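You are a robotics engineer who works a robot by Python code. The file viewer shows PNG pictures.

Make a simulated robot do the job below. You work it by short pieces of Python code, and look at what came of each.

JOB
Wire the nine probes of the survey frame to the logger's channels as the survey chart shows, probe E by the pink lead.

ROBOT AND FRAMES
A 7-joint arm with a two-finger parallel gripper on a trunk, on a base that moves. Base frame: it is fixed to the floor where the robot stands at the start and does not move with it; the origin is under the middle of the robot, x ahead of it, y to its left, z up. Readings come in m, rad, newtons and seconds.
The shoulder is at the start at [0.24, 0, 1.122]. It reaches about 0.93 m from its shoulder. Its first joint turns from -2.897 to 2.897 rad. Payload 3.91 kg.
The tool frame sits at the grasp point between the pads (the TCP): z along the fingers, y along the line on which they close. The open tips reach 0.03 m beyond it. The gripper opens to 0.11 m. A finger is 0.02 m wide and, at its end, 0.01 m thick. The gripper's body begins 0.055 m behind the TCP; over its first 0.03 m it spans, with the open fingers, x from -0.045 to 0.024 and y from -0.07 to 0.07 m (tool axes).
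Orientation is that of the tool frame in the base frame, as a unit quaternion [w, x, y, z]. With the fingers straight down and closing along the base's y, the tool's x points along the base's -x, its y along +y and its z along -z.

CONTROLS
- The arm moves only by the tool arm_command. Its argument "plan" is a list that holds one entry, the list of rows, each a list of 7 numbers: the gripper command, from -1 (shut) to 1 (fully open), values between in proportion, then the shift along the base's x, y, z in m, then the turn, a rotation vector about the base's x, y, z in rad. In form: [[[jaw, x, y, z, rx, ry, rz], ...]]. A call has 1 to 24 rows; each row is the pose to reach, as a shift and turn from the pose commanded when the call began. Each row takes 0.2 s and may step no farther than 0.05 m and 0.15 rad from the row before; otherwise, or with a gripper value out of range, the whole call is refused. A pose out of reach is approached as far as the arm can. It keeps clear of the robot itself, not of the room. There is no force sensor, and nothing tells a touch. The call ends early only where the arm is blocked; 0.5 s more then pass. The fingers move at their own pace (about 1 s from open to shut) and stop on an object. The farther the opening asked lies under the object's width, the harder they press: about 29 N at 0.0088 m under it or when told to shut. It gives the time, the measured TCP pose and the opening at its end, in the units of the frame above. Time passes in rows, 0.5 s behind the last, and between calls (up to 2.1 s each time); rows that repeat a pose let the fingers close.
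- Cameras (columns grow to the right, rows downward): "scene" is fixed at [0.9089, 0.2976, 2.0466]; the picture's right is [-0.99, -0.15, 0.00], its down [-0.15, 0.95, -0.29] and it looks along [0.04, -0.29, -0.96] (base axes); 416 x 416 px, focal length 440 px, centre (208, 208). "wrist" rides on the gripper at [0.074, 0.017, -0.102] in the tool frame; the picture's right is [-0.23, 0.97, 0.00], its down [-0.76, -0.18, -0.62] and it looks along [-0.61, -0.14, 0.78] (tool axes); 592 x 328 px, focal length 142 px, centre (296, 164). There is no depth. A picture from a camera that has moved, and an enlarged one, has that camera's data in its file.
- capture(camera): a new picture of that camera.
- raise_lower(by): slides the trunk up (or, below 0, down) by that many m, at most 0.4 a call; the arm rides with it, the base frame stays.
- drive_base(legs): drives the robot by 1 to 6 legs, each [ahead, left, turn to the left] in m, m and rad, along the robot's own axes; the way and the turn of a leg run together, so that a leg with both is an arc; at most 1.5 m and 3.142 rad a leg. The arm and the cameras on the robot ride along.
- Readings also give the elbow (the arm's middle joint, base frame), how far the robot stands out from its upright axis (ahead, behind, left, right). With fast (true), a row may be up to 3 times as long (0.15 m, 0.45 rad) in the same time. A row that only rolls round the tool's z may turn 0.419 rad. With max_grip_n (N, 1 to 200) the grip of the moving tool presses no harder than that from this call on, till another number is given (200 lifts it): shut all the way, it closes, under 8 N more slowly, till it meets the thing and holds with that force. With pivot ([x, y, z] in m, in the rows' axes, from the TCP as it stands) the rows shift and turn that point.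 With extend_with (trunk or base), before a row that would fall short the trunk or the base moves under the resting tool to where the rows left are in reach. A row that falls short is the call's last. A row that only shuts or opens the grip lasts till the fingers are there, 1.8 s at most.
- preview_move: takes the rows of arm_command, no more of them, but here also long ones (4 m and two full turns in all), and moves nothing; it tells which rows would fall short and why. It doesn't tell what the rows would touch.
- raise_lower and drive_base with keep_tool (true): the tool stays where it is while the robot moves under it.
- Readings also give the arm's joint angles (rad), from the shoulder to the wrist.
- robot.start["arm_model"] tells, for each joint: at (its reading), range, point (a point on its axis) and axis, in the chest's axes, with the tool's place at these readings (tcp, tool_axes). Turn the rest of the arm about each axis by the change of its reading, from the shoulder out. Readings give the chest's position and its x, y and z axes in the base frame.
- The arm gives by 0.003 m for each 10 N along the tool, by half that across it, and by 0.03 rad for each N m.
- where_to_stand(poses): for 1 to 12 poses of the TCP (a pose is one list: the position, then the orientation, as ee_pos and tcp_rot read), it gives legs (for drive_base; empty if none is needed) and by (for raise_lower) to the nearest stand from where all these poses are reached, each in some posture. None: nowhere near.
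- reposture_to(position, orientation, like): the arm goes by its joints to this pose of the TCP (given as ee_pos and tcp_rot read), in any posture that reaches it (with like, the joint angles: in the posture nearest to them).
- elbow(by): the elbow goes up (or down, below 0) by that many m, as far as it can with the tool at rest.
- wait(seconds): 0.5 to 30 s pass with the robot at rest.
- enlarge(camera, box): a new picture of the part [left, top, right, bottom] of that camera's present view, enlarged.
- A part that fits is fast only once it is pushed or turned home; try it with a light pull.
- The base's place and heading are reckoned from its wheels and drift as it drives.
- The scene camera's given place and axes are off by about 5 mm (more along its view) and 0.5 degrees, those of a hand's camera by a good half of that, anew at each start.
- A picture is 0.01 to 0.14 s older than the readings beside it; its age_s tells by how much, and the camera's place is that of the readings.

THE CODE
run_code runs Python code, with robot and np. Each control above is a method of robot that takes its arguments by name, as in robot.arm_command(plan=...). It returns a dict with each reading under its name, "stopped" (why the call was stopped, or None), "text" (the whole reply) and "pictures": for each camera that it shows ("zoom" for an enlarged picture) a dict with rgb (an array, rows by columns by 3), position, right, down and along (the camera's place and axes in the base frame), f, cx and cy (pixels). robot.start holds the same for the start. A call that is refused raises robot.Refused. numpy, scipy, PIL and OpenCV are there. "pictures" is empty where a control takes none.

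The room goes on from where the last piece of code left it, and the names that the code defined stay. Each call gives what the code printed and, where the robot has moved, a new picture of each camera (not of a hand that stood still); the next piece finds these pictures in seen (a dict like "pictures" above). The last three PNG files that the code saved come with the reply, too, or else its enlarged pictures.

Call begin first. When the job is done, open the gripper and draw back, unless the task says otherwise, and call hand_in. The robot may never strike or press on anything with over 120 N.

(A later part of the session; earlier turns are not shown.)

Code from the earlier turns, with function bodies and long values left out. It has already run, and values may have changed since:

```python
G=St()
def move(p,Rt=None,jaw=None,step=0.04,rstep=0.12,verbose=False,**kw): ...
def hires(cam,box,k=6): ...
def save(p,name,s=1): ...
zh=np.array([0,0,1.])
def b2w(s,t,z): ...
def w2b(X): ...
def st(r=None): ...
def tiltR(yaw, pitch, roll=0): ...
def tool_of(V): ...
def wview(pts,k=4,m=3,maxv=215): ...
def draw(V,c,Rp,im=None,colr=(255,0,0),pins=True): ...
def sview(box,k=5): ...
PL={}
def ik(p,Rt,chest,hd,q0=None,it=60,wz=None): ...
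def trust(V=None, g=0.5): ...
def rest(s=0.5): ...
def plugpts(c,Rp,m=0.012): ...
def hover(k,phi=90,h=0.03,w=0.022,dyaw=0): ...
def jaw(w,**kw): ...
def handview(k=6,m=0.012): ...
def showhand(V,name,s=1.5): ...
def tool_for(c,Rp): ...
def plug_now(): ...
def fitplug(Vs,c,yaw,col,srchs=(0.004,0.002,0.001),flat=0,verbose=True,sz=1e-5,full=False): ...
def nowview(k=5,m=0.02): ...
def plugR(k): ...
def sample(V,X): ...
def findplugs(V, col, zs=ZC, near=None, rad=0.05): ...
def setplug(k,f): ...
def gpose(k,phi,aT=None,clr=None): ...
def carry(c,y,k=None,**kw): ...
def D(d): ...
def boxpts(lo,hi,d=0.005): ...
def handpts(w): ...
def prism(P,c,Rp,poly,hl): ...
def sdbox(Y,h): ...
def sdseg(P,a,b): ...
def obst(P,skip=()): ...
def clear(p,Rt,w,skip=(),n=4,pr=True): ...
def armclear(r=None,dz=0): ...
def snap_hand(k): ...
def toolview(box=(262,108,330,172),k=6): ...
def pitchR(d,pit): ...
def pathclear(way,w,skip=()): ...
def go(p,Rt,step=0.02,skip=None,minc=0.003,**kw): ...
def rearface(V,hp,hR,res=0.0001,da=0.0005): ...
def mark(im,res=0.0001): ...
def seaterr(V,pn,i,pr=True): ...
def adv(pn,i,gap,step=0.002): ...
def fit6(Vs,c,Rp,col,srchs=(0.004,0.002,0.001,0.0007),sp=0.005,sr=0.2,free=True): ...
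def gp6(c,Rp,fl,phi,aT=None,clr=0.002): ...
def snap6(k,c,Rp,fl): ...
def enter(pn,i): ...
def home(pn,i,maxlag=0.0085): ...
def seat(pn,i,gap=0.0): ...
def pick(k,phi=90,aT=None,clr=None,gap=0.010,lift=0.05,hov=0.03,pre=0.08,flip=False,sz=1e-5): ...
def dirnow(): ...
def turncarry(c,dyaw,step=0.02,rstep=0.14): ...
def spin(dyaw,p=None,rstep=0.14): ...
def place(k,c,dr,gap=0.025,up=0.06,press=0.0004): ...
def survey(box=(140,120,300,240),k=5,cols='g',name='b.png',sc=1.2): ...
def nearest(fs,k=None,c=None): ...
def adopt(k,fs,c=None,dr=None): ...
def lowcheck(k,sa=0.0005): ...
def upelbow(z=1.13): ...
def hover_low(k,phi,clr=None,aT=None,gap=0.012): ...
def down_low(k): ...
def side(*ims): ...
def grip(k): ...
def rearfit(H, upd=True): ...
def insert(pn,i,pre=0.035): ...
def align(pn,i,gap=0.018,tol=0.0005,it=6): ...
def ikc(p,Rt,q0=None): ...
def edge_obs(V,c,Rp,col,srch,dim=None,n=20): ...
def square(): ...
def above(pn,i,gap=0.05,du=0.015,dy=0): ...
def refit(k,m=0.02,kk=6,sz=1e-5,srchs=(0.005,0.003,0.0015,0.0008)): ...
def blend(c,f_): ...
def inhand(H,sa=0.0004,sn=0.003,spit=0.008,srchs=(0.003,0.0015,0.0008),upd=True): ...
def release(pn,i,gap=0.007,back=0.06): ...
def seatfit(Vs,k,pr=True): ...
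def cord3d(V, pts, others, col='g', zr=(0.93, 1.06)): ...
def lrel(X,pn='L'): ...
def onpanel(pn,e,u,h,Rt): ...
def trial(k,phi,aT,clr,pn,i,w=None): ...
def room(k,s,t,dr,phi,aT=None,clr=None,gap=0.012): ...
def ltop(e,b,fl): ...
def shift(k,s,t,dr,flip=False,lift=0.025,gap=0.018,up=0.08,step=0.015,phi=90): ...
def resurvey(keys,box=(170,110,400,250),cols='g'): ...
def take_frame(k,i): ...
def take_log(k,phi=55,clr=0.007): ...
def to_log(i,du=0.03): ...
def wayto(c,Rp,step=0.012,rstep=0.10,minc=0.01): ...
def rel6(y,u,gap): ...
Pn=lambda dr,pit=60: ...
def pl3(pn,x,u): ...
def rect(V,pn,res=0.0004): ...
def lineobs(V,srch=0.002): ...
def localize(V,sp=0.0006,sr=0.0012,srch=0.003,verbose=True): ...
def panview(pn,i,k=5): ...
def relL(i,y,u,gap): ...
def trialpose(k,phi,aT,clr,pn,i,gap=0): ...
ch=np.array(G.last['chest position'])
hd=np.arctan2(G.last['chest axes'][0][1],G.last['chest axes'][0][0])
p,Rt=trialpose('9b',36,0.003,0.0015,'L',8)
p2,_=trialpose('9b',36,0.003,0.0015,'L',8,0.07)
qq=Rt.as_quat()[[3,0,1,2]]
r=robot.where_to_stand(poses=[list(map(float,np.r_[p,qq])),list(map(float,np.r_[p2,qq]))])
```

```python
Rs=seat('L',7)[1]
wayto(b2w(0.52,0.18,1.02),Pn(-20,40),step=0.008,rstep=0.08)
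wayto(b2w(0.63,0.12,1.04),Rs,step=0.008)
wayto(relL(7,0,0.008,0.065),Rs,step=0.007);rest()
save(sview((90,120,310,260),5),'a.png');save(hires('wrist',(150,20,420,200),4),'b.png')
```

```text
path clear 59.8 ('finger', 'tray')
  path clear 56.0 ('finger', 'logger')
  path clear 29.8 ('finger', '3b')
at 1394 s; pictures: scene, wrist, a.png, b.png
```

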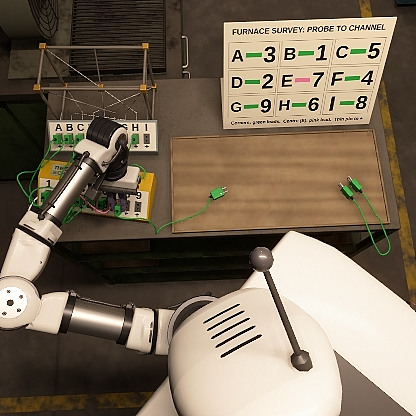

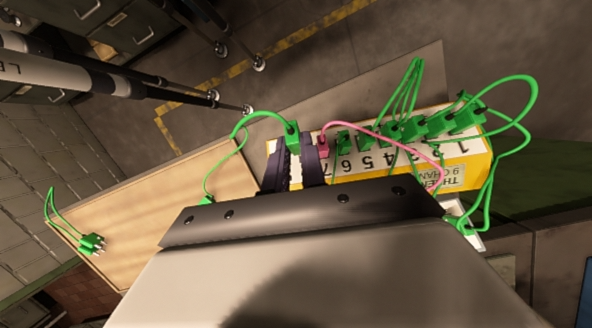

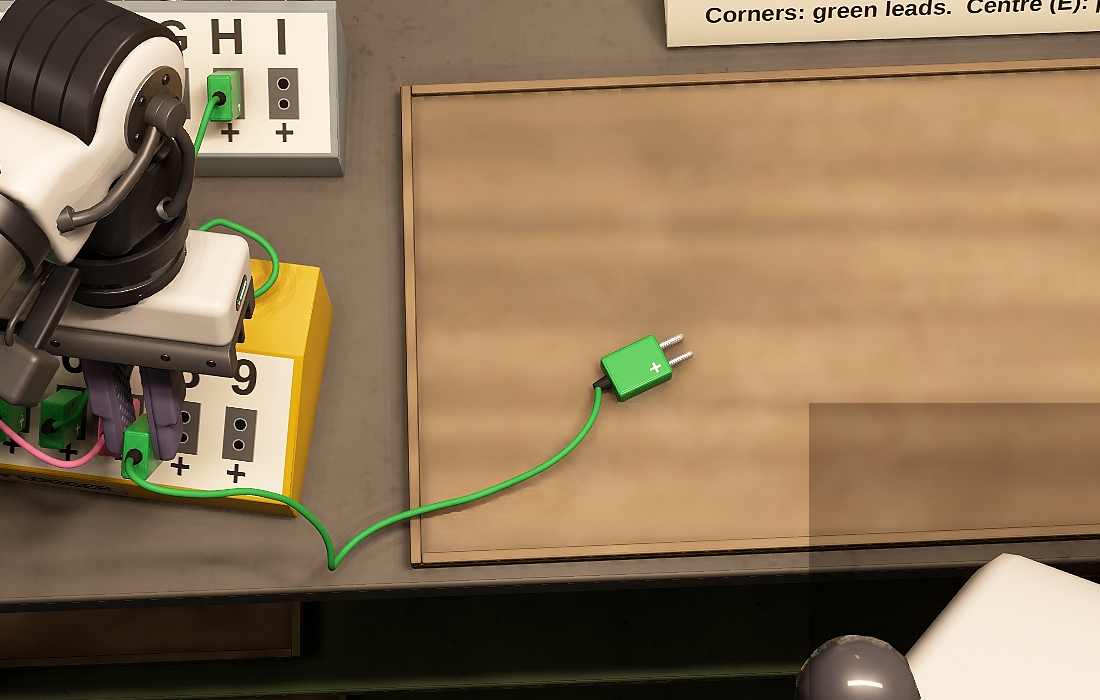

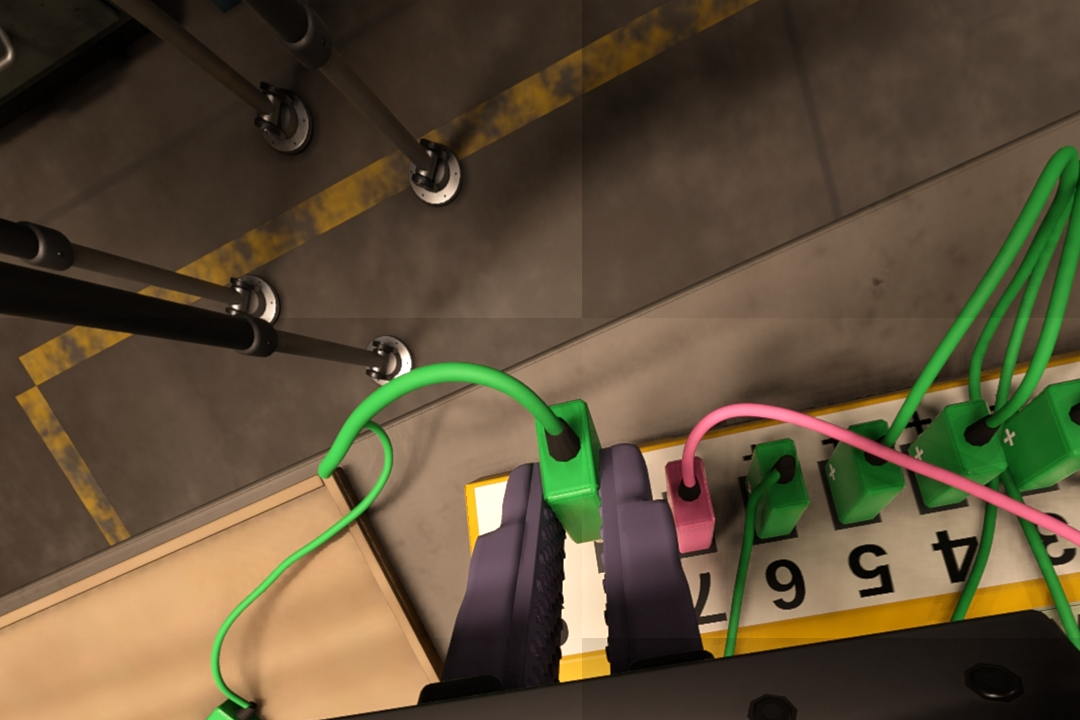

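```python
save(sview((195,170,245,220),6),'a.png',2.5)
wayto(relL(7,0,0,0.035),Rs,step=0.006,minc=0.003);rest()
V=panview('L',7);seaterr(V,'L',7);print([(k_[1]+1,k_[2]) for k_ in V['det']])
print(insert('L',7,pre=0.025))
save(sview((90,120,310,260),5),'b.png')
```

```text
path clear 10.1 ('finger', '3b')
  gap 35.46 tip y -0.32 u 1.86 rot [-0.04  0.23 -0.03] true-cmd [-0.36 -0.28  2.05] n 7
[(5, 'g'), (6, 'g'), (5, 'h'), (6, 'h')]
  clear [(4.5, 'finger', 'logger'), (7.4, 'finger', '3b'), (31.7, 'finger', '6a')]
  path clear 7.4 ('finger', '3b')
  gap 25.14 tip y 0.20 u 1.39 rot [-0.06  0.24 -0.04] true-cmd [-0.03  0.26  1.58] n 7
  gap 18.42 tip y -0.37 u -0.44 rot [ 0.05 -0.22  0.16] true-cmd [-0.52 -0.52 -0.62] n 7
  gap 18.18 tip y 0.25 u -0.15 rot [-0.01  0.11  0.04] true-cmd [-0.14  0.22 -0.06] n 7
 cmd 14.0  gap 14.48 tip y 0.32 u -0.19 rot [-0.05  0.43 -0.02] true-cmd [-0.3   0.35  0.16] n 7
 cmd 11.5  gap 11.81 tip y -0.29 u -0.36 rot [-0.11  0.29 -0.1 ] true-cmd [-0.19 -0.16 -0.13] n 8
 cmd 9.0  gap 9.32 tip y -0.26 u -0.38 rot [-0.09  0.3  -0.13] true-cmd [-0.19 -0.12 -0.13] n 9
 cmd 6.0  gap 6.90 tip y -0.27 u -0.42 rot [-0.12  0.26 -0.12] true-cmd [-0.79 -0.12 -0.21] n 9
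 cmd 3.0  gap 5.68 tip y -0.26 u -0.40 rot [-0.13  0.4  -0.13] true-cmd [-2.51 -0.1  -0.08] n 9
 cmd 0.0  gap 2.73 tip y -0.27 u -0.37 rot [-0.08  0.58 -0.09] true-cmd [-2.48 -0.16  0.1 ] n 9
 cmd -3.0  gap 1.35 tip y -0.26 u -0.36 rot [-0.05  0.77 -0.04] true-cmd [-4.02 -0.2   0.26] n 9
 cmd -4.5  gap 1.27 tip y -0.24 u -0.40 rot [-0.05  1.11 -0.06] true-cmd [-5.3  -0.17  0.5 ] n 9
 cmd 2.8  gap 1.35 tip y -0.27 u -0.31 rot [-0.06  0.48 -0.12] true-cmd [ 1.63 -0.14  0.07] n 9
  home at 1.27, holds: True
 cmd -2.7  gap 1.41 tip y -0.25 u -0.28 rot [-0.09  0.57 -0.17] true-cmd [-3.89 -0.07  0.18] n 9
(np.float64(0.0012710828158049433), np.True_)
at 1405 s; pictures: scene, wrist, a.png, c.png, b.png
```

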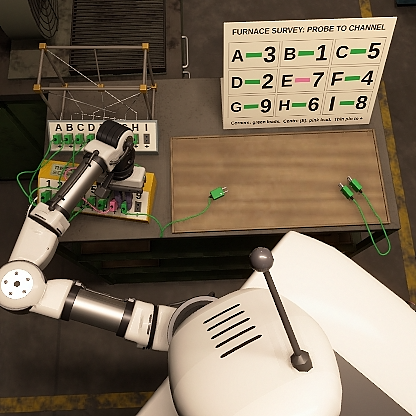

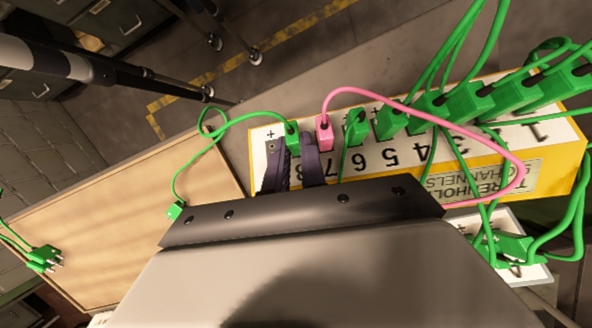

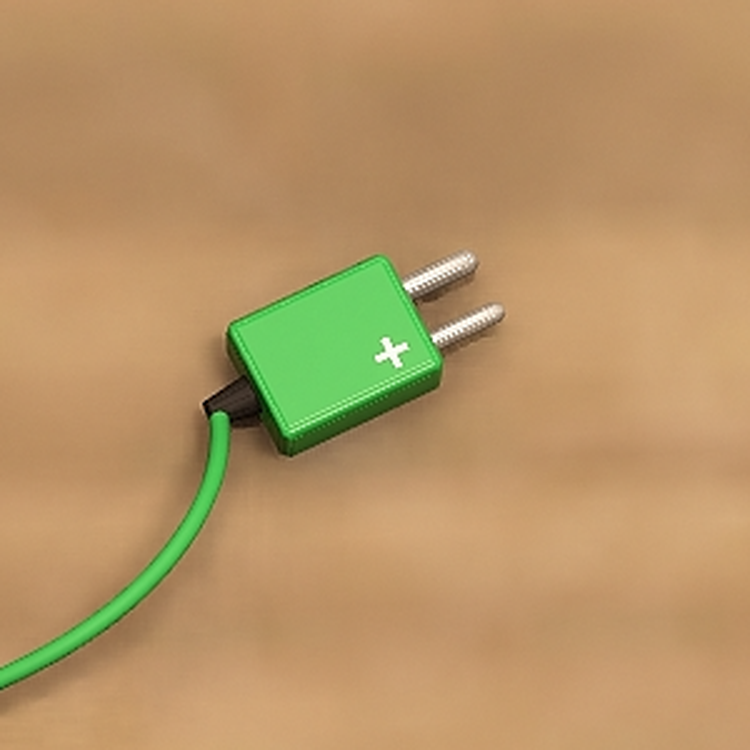

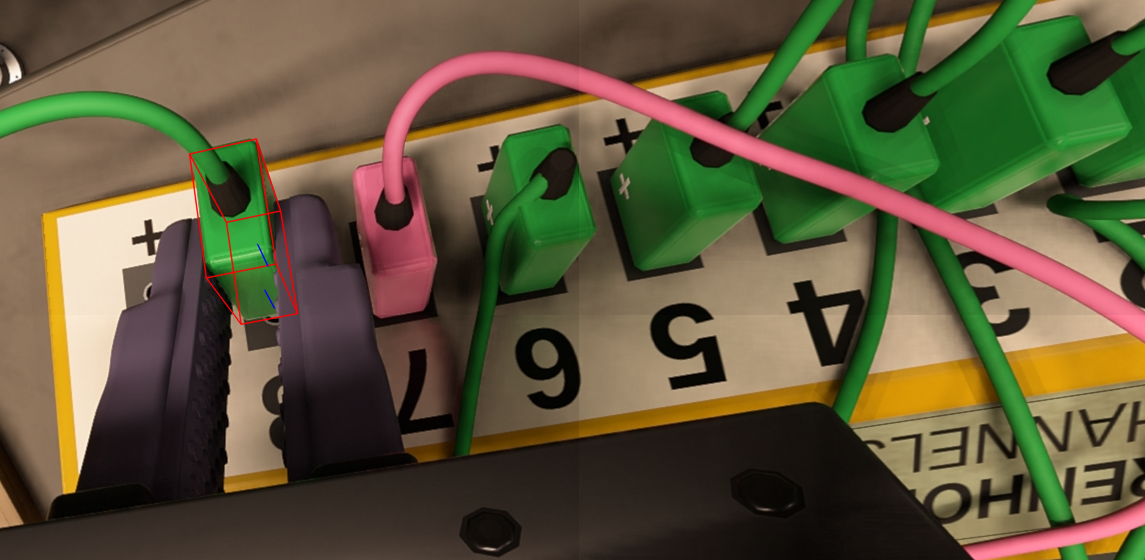

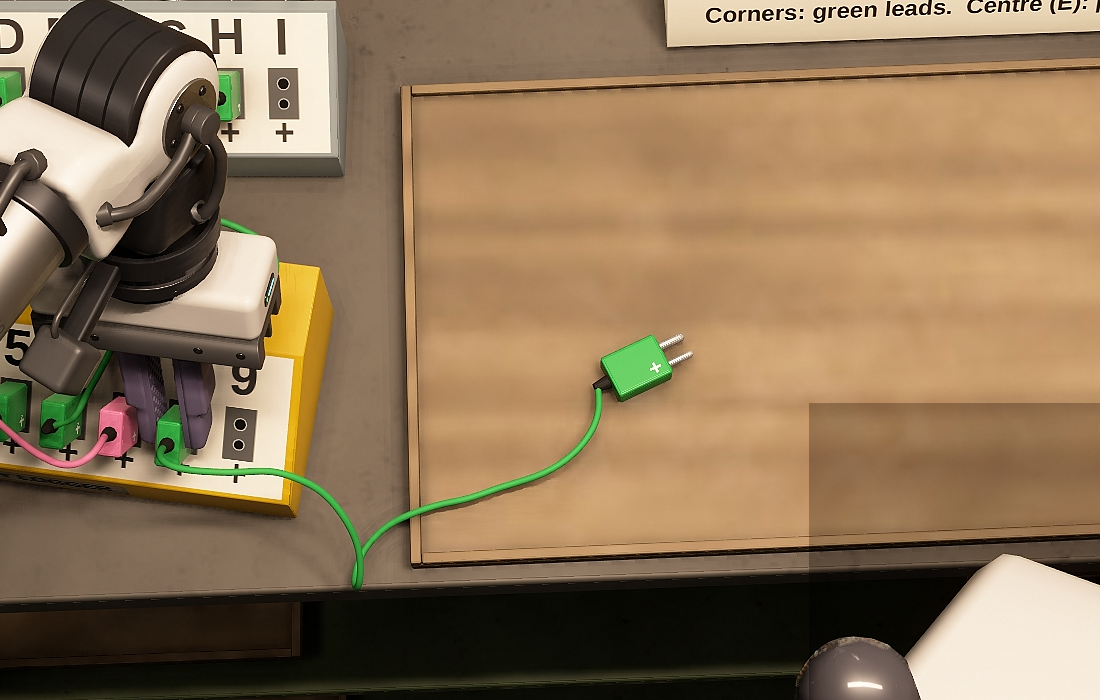

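```python
r=release('L',7,gap=0.006,back=0.07)
print(r)
st()
```

```text
path clear 4.0 ('finger', '3b')
  path clear 20.9 ('finger', '3b')
None
tcp b [0.7083 0.0919 1.0635] elbow b [ 0.8488 -0.1595  1.262 ] q [-0.571, 1.888, 1.513, 1.915, -2.019, -1.871, -0.361] w 0.0188 chest z 1.148
at 1409 s; pictures: scene, wrist
```

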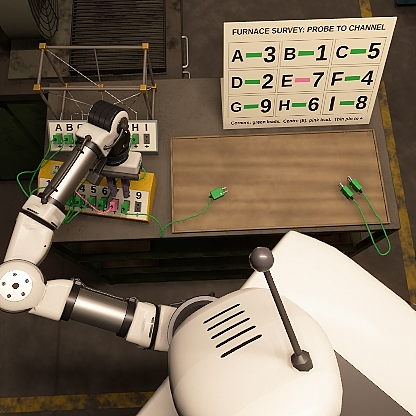

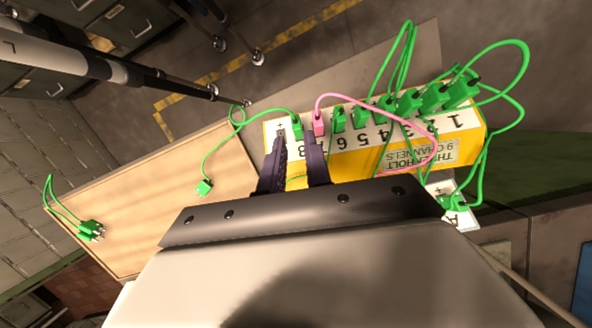

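```python
V=panview('L',7)
for k in ['9a','3b','6a']:
    try: seatfit([V],k)
    except Exception as e: print(k,e)
save(V['im'],'a.png')
G.k=None
fs=survey((120,110,400,260),4,sc=1.1)
adopt('9b',fs,c=b2w(0.465,0.115,0.92),dr=-65)
```

```text
9a ('L', 7) gap 2.49 [ 0.47  0.02 -0.06] n 35 sd 0.43
3b ('L', 6) gap 0.31 [-0.17  0.04 -0.08] n 36 sd 0.46
6a ('L', 5) gap 0.14 [-0.14 -0.01 -0.05] n 32 sd 0.40
  found [0.6909 0.2821 0.9251] dir -10 flat 0 inl 23 iou 0.61 [198. 243.]
  found [0.0932 0.108  0.9251] dir 34 flat 0 inl 65 iou 0.93 [120. 129.]
  found [0.1197 0.0904 0.9251] dir -146 flat 0 inl 64 iou 0.91 [121.  98.]
  found [0.4693 0.1101 0.9191] dir -67 flat -1 inl 66 iou 0.93 [ 61. 146.]
  found [0.7194 0.0849 0.9251] dir -25 flat 0 inl 34 iou 0.83 [176. 218.]
9b [0.4693 0.1101 0.9191] -67 -1
at 1409 s; pictures: a.png, b.png
```

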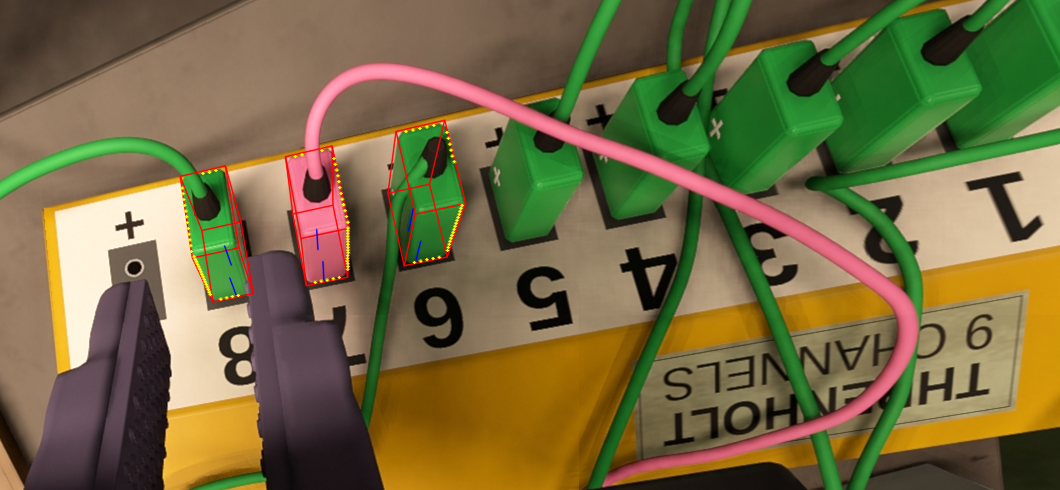

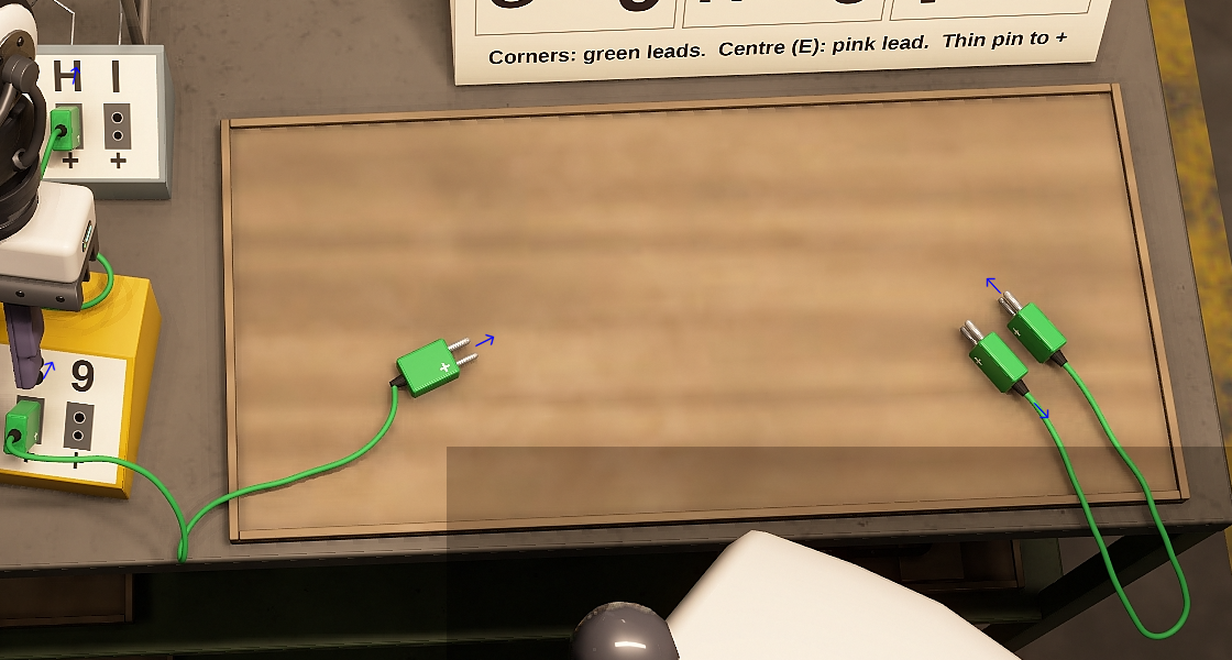

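```python
go(G.p+zh*0.03,G.R,step=0.015,skip=())
go(b2w(0.61,0.085,1.07),tiltR(0,0),step=0.02,skip=());rest();trust();st()
V=panview('L',7);S=sview((60,150,180,240),6)
for k in ['9a','3b','6a']:
    seatfit([V],k)
seatfit([S],'9a');seatfit([S],'3b')
save(V['im'],'a.png');save(S['im'],'b.png')
```

```text
path clear 55.9 ('finger', '9a')
  path clear 66.8 ('finger', 'logger')
tcp b [0.6095 0.0826 1.0699] elbow b [ 0.8575 -0.1798  1.2638] q [-0.637, 1.868, 1.325, 2.243, -1.951, -1.573, -0.841] w 0.0188 chest z 1.1484
9a ('L', 7) gap 0.33 [-0.04 -0.87  0.  ] n 57 sd 0.46
3b ('L', 6) gap -0.10 [-0.04 -0.07  0.02] n 56 sd 0.33
6a ('L', 5) gap 0.13 [0.04 0.35 0.03] n 11 sd 0.44
9a ('L', 7) gap 1.39 [-0.55 -0.09  0.01] n 52 sd 1.09
3b ('L', 6) gap -0.73 [-0.04 -0.03 -0.08] n 38 sd 0.60
at 1412 s; pictures: scene, wrist, a.png, b.png
```

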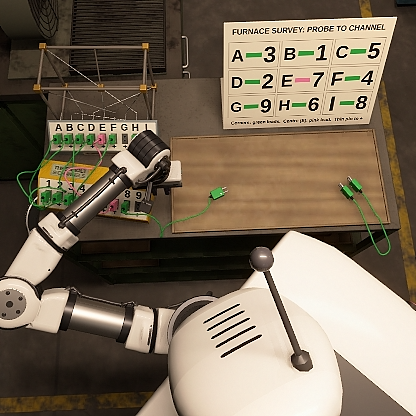

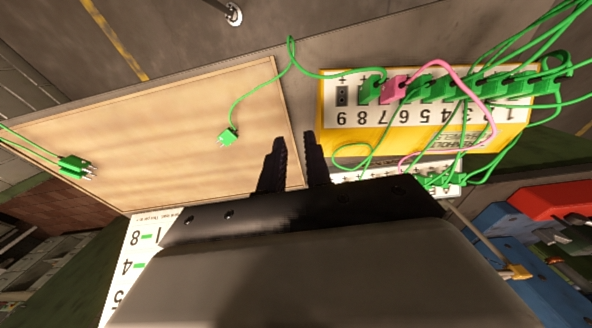

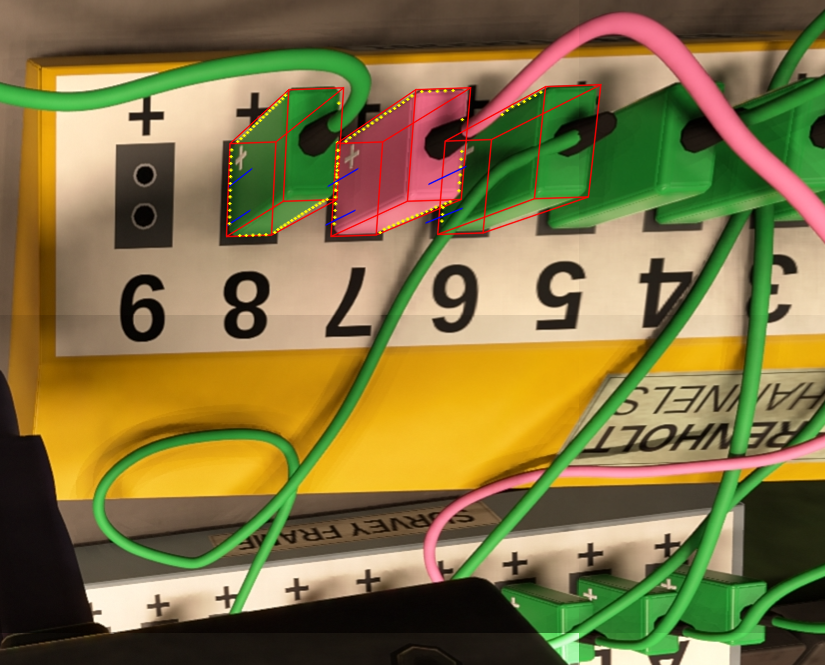

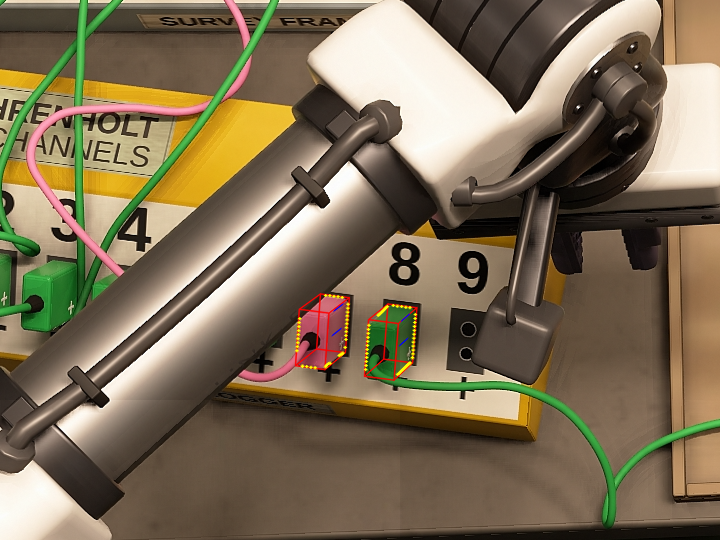

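```python
go(b2w(0.585,0.10,0.99),tiltR(0,0),step=0.02,skip=());rest();trust();st()
V2=panview('L',7,6)
for k in ['9a','3b']:
    seatfit([V2],k);seatfit([V,V2],k)
save(V2['im'],'a.png')
pts=np.vstack([plugpts(*seat('L',7),0.01),plugpts(*seat('L',6),0.01)])
W=wview(pts,6);save(W,'b.png',2)
```

```text
path clear 33.1 ('finger', 'logger')
tcp b [0.5852 0.1006 0.9898] elbow b [ 0.8507 -0.1383  1.2258] q [-0.515, 1.782, 1.531, 2.265, -1.758, -1.468, -0.942] w 0.0188 chest z 1.1484
9a ('L', 7) gap 0.33 [-0.03 -0.81 -0.01] n 25 sd 0.33
9a ('L', 7) gap 0.33 [-0.05 -0.86  0.01] n 83 sd 0.26
3b ('L', 6) gap -0.01 [-0.  0. -0.] n 2 sd 0.33
3b ('L', 6) gap -0.03 [-0.08 -0.05  0.03] n 58 sd 0.29
at 1414 s; pictures: scene, wrist, a.png
```

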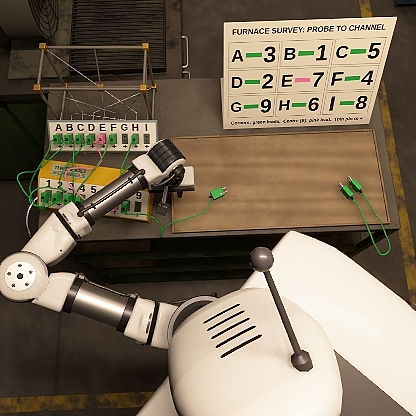

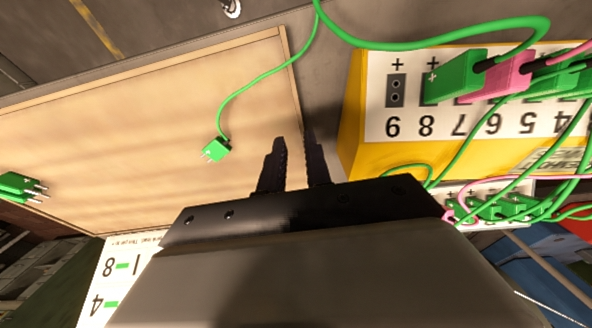

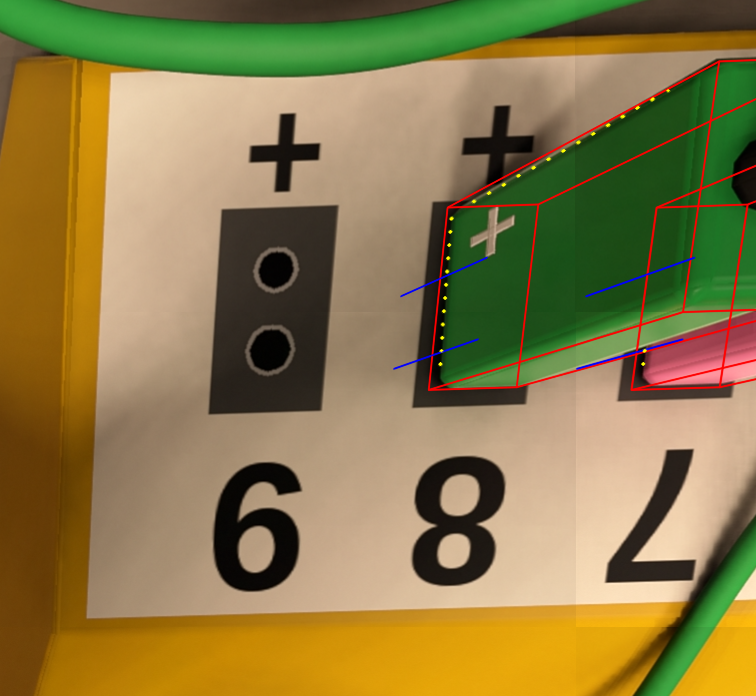

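```python
for s,t,dr in[(0.469,0.110,-67),(0.50,0.235,-10),(0.52,0.225,20),(0.53,0.22,30),(0.53,0.215,40),(0.50,0.22,0),(0.48,0.20,-30)]:
    old=PL['9b'];PL['9b']=(b2w(s,t,old[0][2]),D(dr));p,Rt=gpose('9b',36,0.003,0.0015);PL['9b']=old
    print(s,t,dr,room('9b',s,t,dr,36,0.003,0.0015),end='');ikc(p,Rt)
p,Rt=trialpose('9b',36,0.003,0.0015,'F',8);clear(p,Rt,0.032,('9b',));ikc(p,Rt);print(w2b(p))
p,Rt=gpose('9b',90);ikc(p,Rt);clear(p,Rt,0.035,('9b',))
```

```text
0.469 0.11 -67 (11, 'cam', 'logger')   ik [-0.85  1.13  1.7   2.38 -1.63 -0.96  0.55] 0.0 [ 0.85 -0.25  0.99]
0.5 0.235 -10 (28, 'cam', 'rim')   ik [-0.47  1.38  1.79  2.41 -0.43 -1.1  -1.2 ] 0.0001 [ 0.85 -0.13  1.07]
0.52 0.225 20 (39, 'finger', 'rim')   ik [-0.16  1.6   1.87  2.39 -0.46 -1.62 -1.89] 0.0 [ 0.8  -0.03  1.15]
0.53 0.22 30 (31, 'finger', 'rim')   ik [-0.07  1.65  1.89  2.35 -0.56 -1.74 -2.06] 0.0 [ 0.78 -0.01  1.17]
0.53 0.215 40 (32, 'finger', 'rim')   ik [ 0.04  1.69  1.9   2.29 -0.71 -1.85 -2.24] 0.0 [0.75 0.02 1.18]
0.5 0.22 0 (37, 'cam', 'rim')   ik [-0.37  1.45  1.83  2.46 -0.35 -1.32 -1.47] 0.0 [ 0.84 -0.09  1.1 ]
0.48 0.2 -30 (10, 'cam', 'rim')   ik [-0.64  1.29  1.77  2.43 -0.71 -0.84 -0.66] 0.0 [ 0.86 -0.18  1.04]
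  clear [(7.0, 'finger', 'fpanel'), (19.2, 'finger', '6b'), (36.2, 'finger', 'frame'), (36.6, 'body', 'logger')]
   ik [-0.16  1.96  1.87  2.1  -1.05 -1.5   0.24] 0.0001 [ 0.78 -0.04  1.28]
[0.6337 0.2493 0.9848]
   ik [-0.17  1.73  1.64  2.25 -1.65 -1.41 -0.08] 0.0 [ 0.8  -0.03  1.2 ]
  clear [(2.0, 'finger', 'tray'), (7.7, 'finger', 'bench'), (69.5, 'finger', 'rim'), (87.0, 'body', 'tray')]
at 1414 s; pictures: none, as the robot has not moved
```

```python
go(b2w(0.56,0.10,1.03),G.R,step=0.02,skip=())
p,Rt=gpose('9b',90);go(p+zh*0.08,Rt,step=0.03,skip=())
V=shift('9b',0.52,0.225,20,lift=0.02,gap=0.012,up=0.08,step=0.012)
save(V['im'],'a.png');st()
```

```text
path clear 45.4 ('finger', 'logger')
  path clear 69.3 ('finger', '9b')
  clear [(2.0, 'finger', 'tray'), (7.7, 'finger', 'bench'), (69.5, 'finger', 'rim')]
plug [0.4692 0.1103 0.9191] dir -67.9 n 40 inl 38 med 0.12
  refit d [-0.2  0.2  0. ] -0.6
  width 0.024
  dir now 20 q [-0.127, 1.723, 1.62, 1.868, -1.696, -1.477, -1.274]
plug [0.5213 0.2234 0.9191] dir 17.0 n 41 inl 41 med 0.05
  refit d [ 1.3 -1.6  0. ] -3.0
tcp b [0.5205 0.2234 1.0258] elbow b [ 0.7851 -0.0244  1.2271] q [-0.133, 1.796, 1.522, 1.84, -1.801, -1.559, -1.253] w 0.0371 chest z 1.1456
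at 1434 s; pictures: scene, wrist, a.png
```

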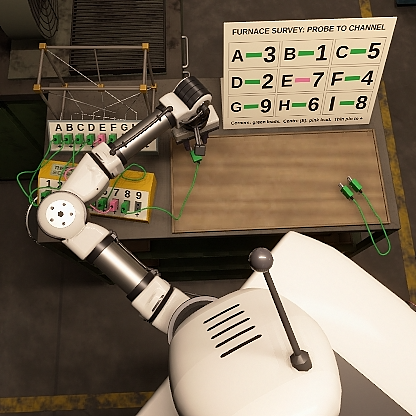

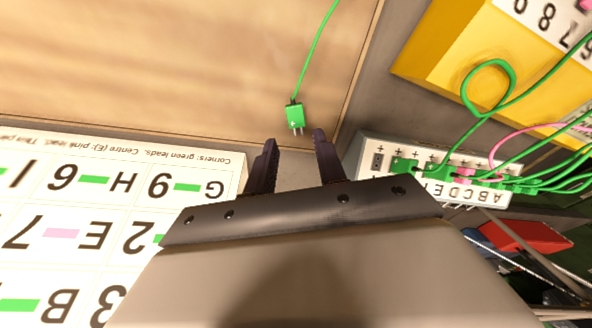

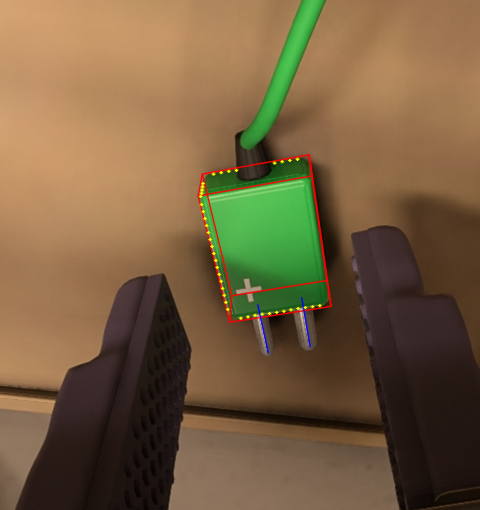

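```python
save(sview((130,130,250,240),6),'b.png')
V=hover_low('9b',36,aT=0.003,clr=0.0015)
save(V['im'],'a.png');save(hires('wrist',(200,20,400,200),4),'c.png');st()
```

```text
clear [(1.7, 'finger', 'tray'), (7.4, 'finger', 'bench'), (11.8, 'cam', 'tray'), (17.5, 'cam', 'bench')]
  path clear 68.2 ('finger', '9b')
  arm clear [(96, '9a'), (100, 'rim'), (100, 'tray')] elbow [ 0.8015 -0.0521  1.2488]
  path clear 31.7 ('finger', 'tray')
in hand: d mm [-0.02 -0.74  0.43] deg [-0.01  0.09 -0.07] n 38 inl 38
  arm clear [(97, 'rim'), (97, 'tray'), (102, '9a')] elbow [ 0.7982 -0.0325  1.2118]
tcp b [0.5166 0.2044 0.971 ] elbow b [ 0.7982 -0.0325  1.2118] q [-0.182, 1.794, 1.838, 2.435, -0.585, -1.494, -1.937] w 0.0371 chest z 1.1419
at 1438 s; pictures: scene, wrist, b.png, a.png, c.png
```

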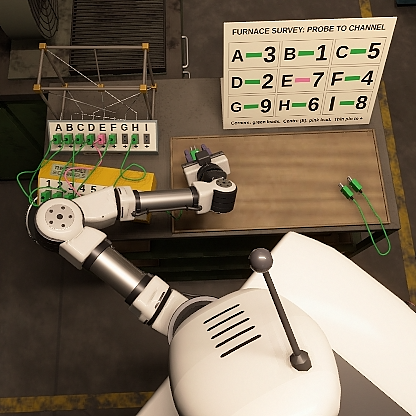

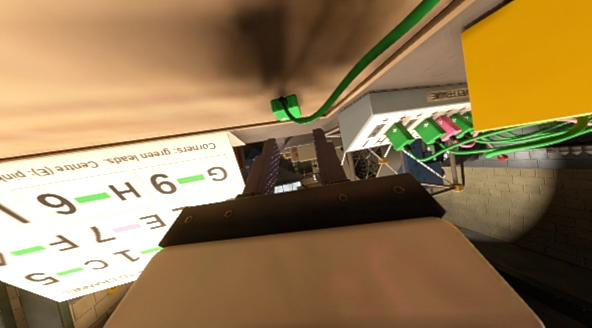

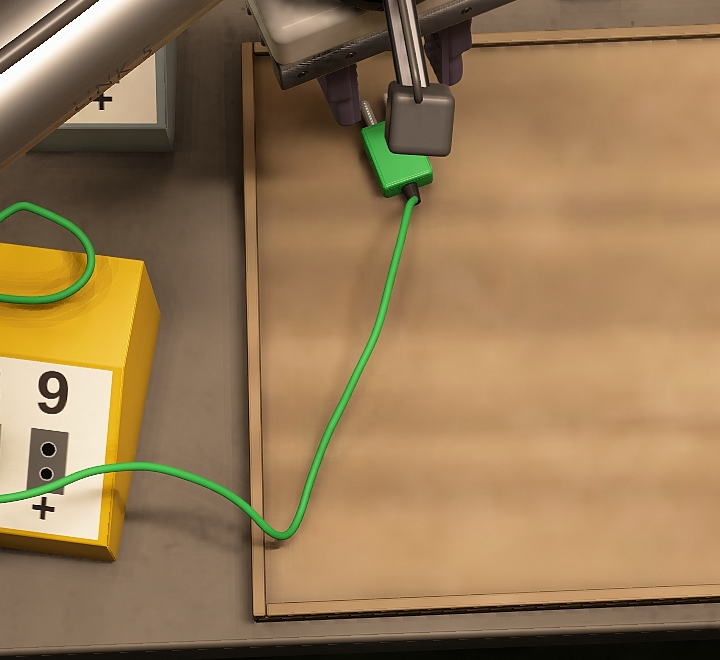

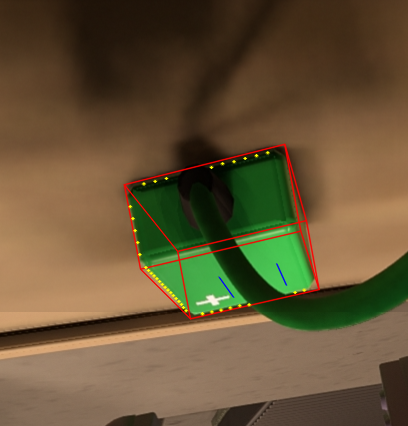

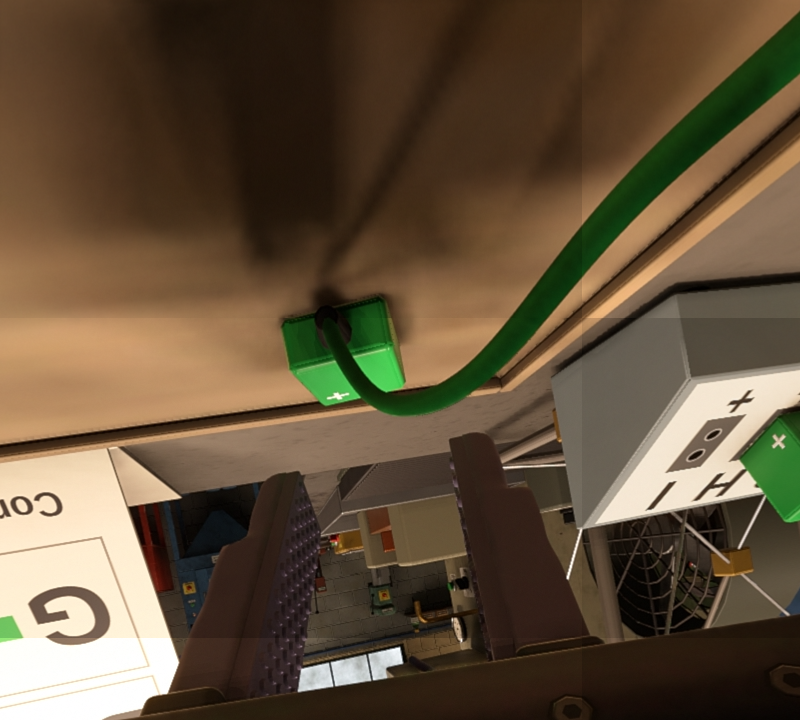

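```python
V1,V2=down_low('9b');save(side(V1['im'],V2['im']),'a.png');save(hires('wrist',(220,60,380,200),5),'c.png');st()
```

```text
path clear 11.7 ('finger', 'tray')
in hand: d mm [ 0.08 -0.63 -0.47] deg [-0.01 -0.28  0.01] n 17 inl 17
  path clear 1.7 ('finger', 'tray')
in hand: d mm [ 0.06 -0.28  0.32] deg [-0.01 -0.19  0.01] n 17 inl 17
tcp b [0.5167 0.2035 0.9401] elbow b [ 0.7966 -0.0268  1.1927] q [-0.159, 1.751, 1.918, 2.421, -0.503, -1.499, -1.967] w 0.0371 chest z 1.1419
at 1441 s; pictures: scene, wrist, a.png, c.png
```

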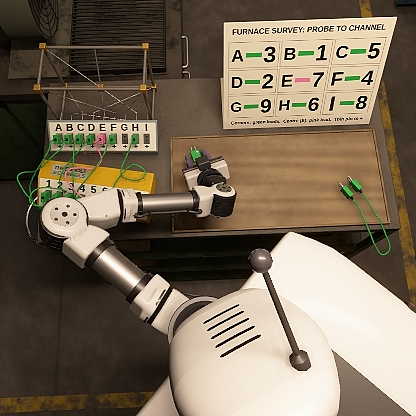

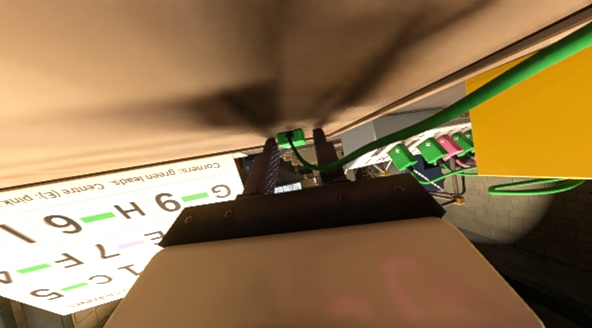

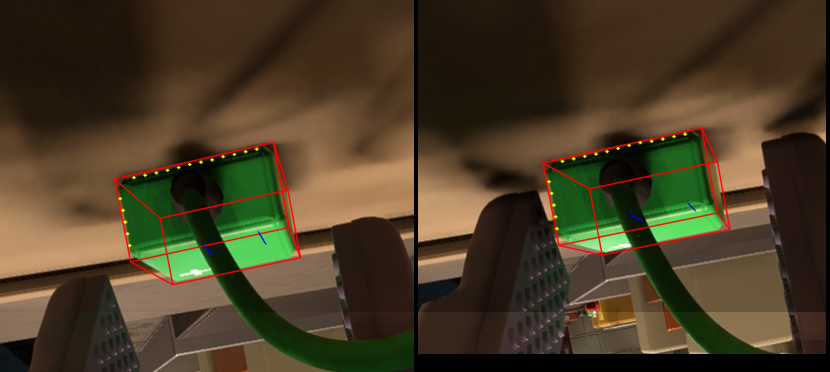

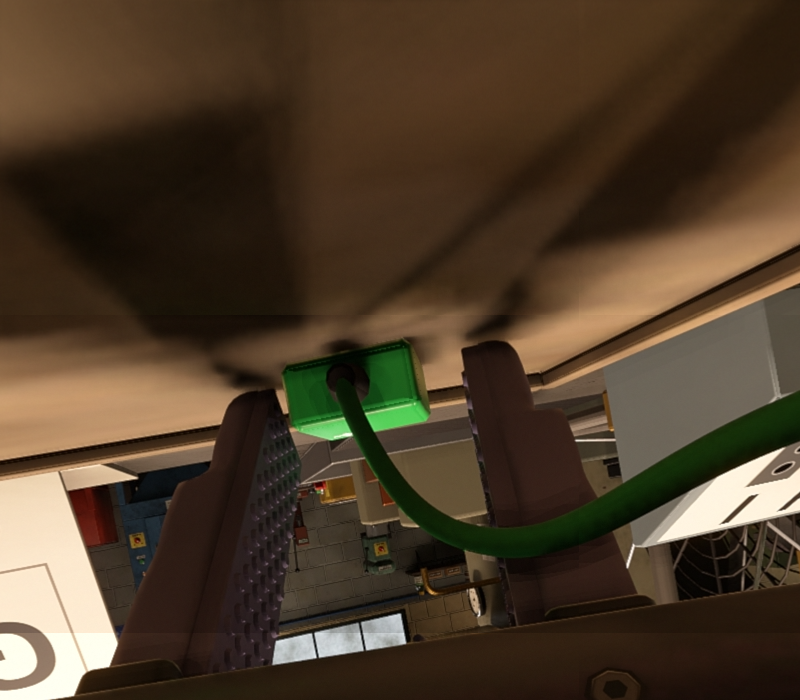

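```python
grip('9b');rest()
H=toolview((255,100,335,185));im=inhand(H,sa=0.0002,spit=0.004);save(im,'a.png',1.5);print(G.hp,G.hR.as_rotvec())
save(sview((130,130,250,240),6),'b.png');st()
```

```text
width 0.0238
  in hand: a 0.02 up -0.17 pitch -0.00 deg, edge bias 0.58 31
[0.0047 0.     0.0295] [-0.8448 -1.6536 -1.6536]
tcp b [0.513  0.2023 0.9899] elbow b [ 0.7995 -0.0434  1.2257] q [-0.192, 1.817, 1.777, 2.445, -0.642, -1.504, -1.916] w 0.0238 chest z 1.144
at 1445 s; pictures: scene, wrist, a.png, b.png
```

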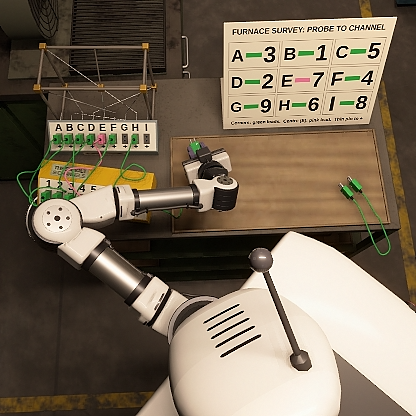

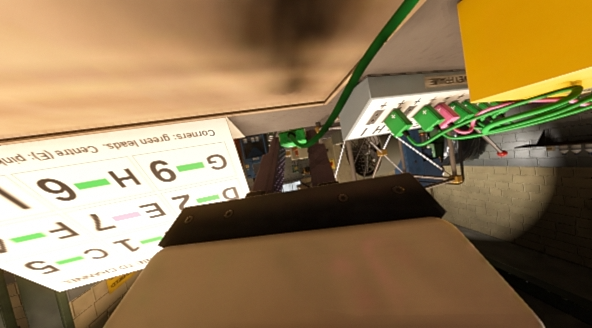

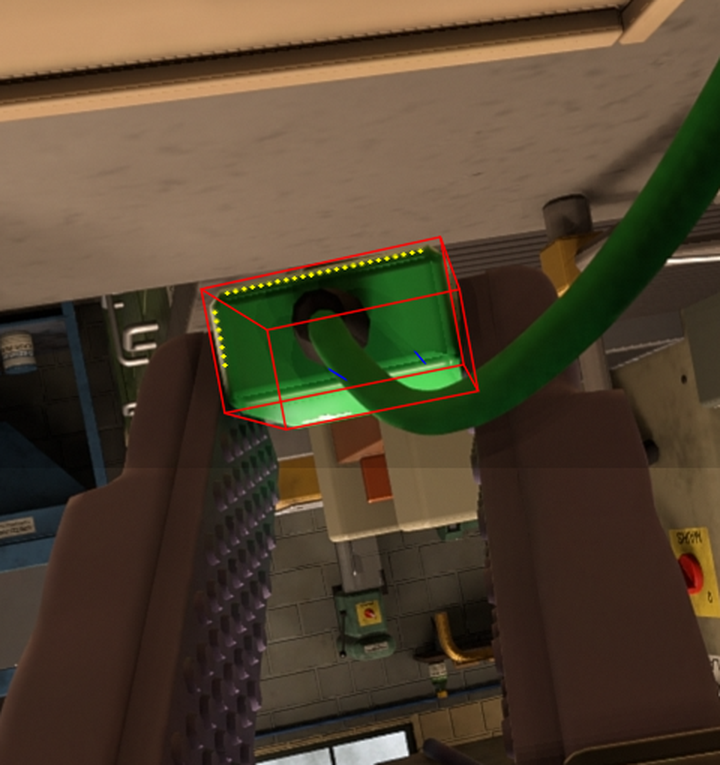

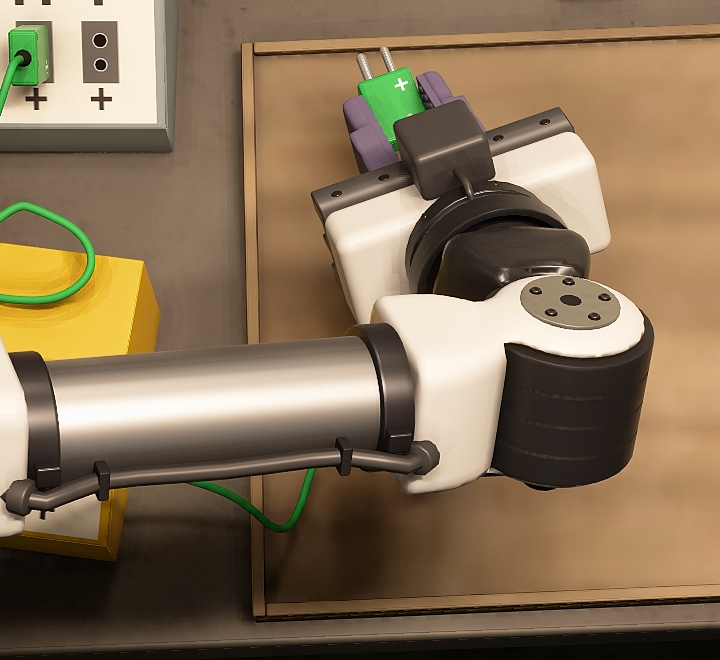

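```python
c,Rs=seat('F',8,0.055);print(w2b(c))
c0,R0=plug_now()
wayto(b2w(0.53,0.222,1.01),R0)
wayto(b2w(0.58,0.225,1.02),Rs,step=0.008,rstep=0.08)
wayto(c,Rs,step=0.01);rest();trust();st()
S=sview((110,100,210,190),6);V=panview('F',8);seaterr(V,'F',8)
p,Rt=tool_of(V);c1,R1=p+Rt.apply(G.hp),Rt*G.hR
save(draw(S,c1,R1),'a.png',1.5);save(draw(V,c1,R1),'b.png')
```

```text
[0.6559 0.2338 1.014 ]
  path clear 61.6 ('finger', 'tray')
  path clear 76.1 ('finger', 'logger')
  path clear 38.0 ('finger', '6b')
tcp b [0.6339 0.2225 1.0328] elbow b [ 0.8081 -0.072   1.2638] q [-0.284, 1.923, 1.658, 2.187, -1.094, -1.642, 0.333] w 0.0238 chest z 1.1417
  gap 55.57 tip y -0.92 u -0.92 rot [-0.11  0.14  0.04] true-cmd [-0.54 -0.19 -1.16] n 19
at 1454 s; pictures: scene, wrist, a.png, b.png
```

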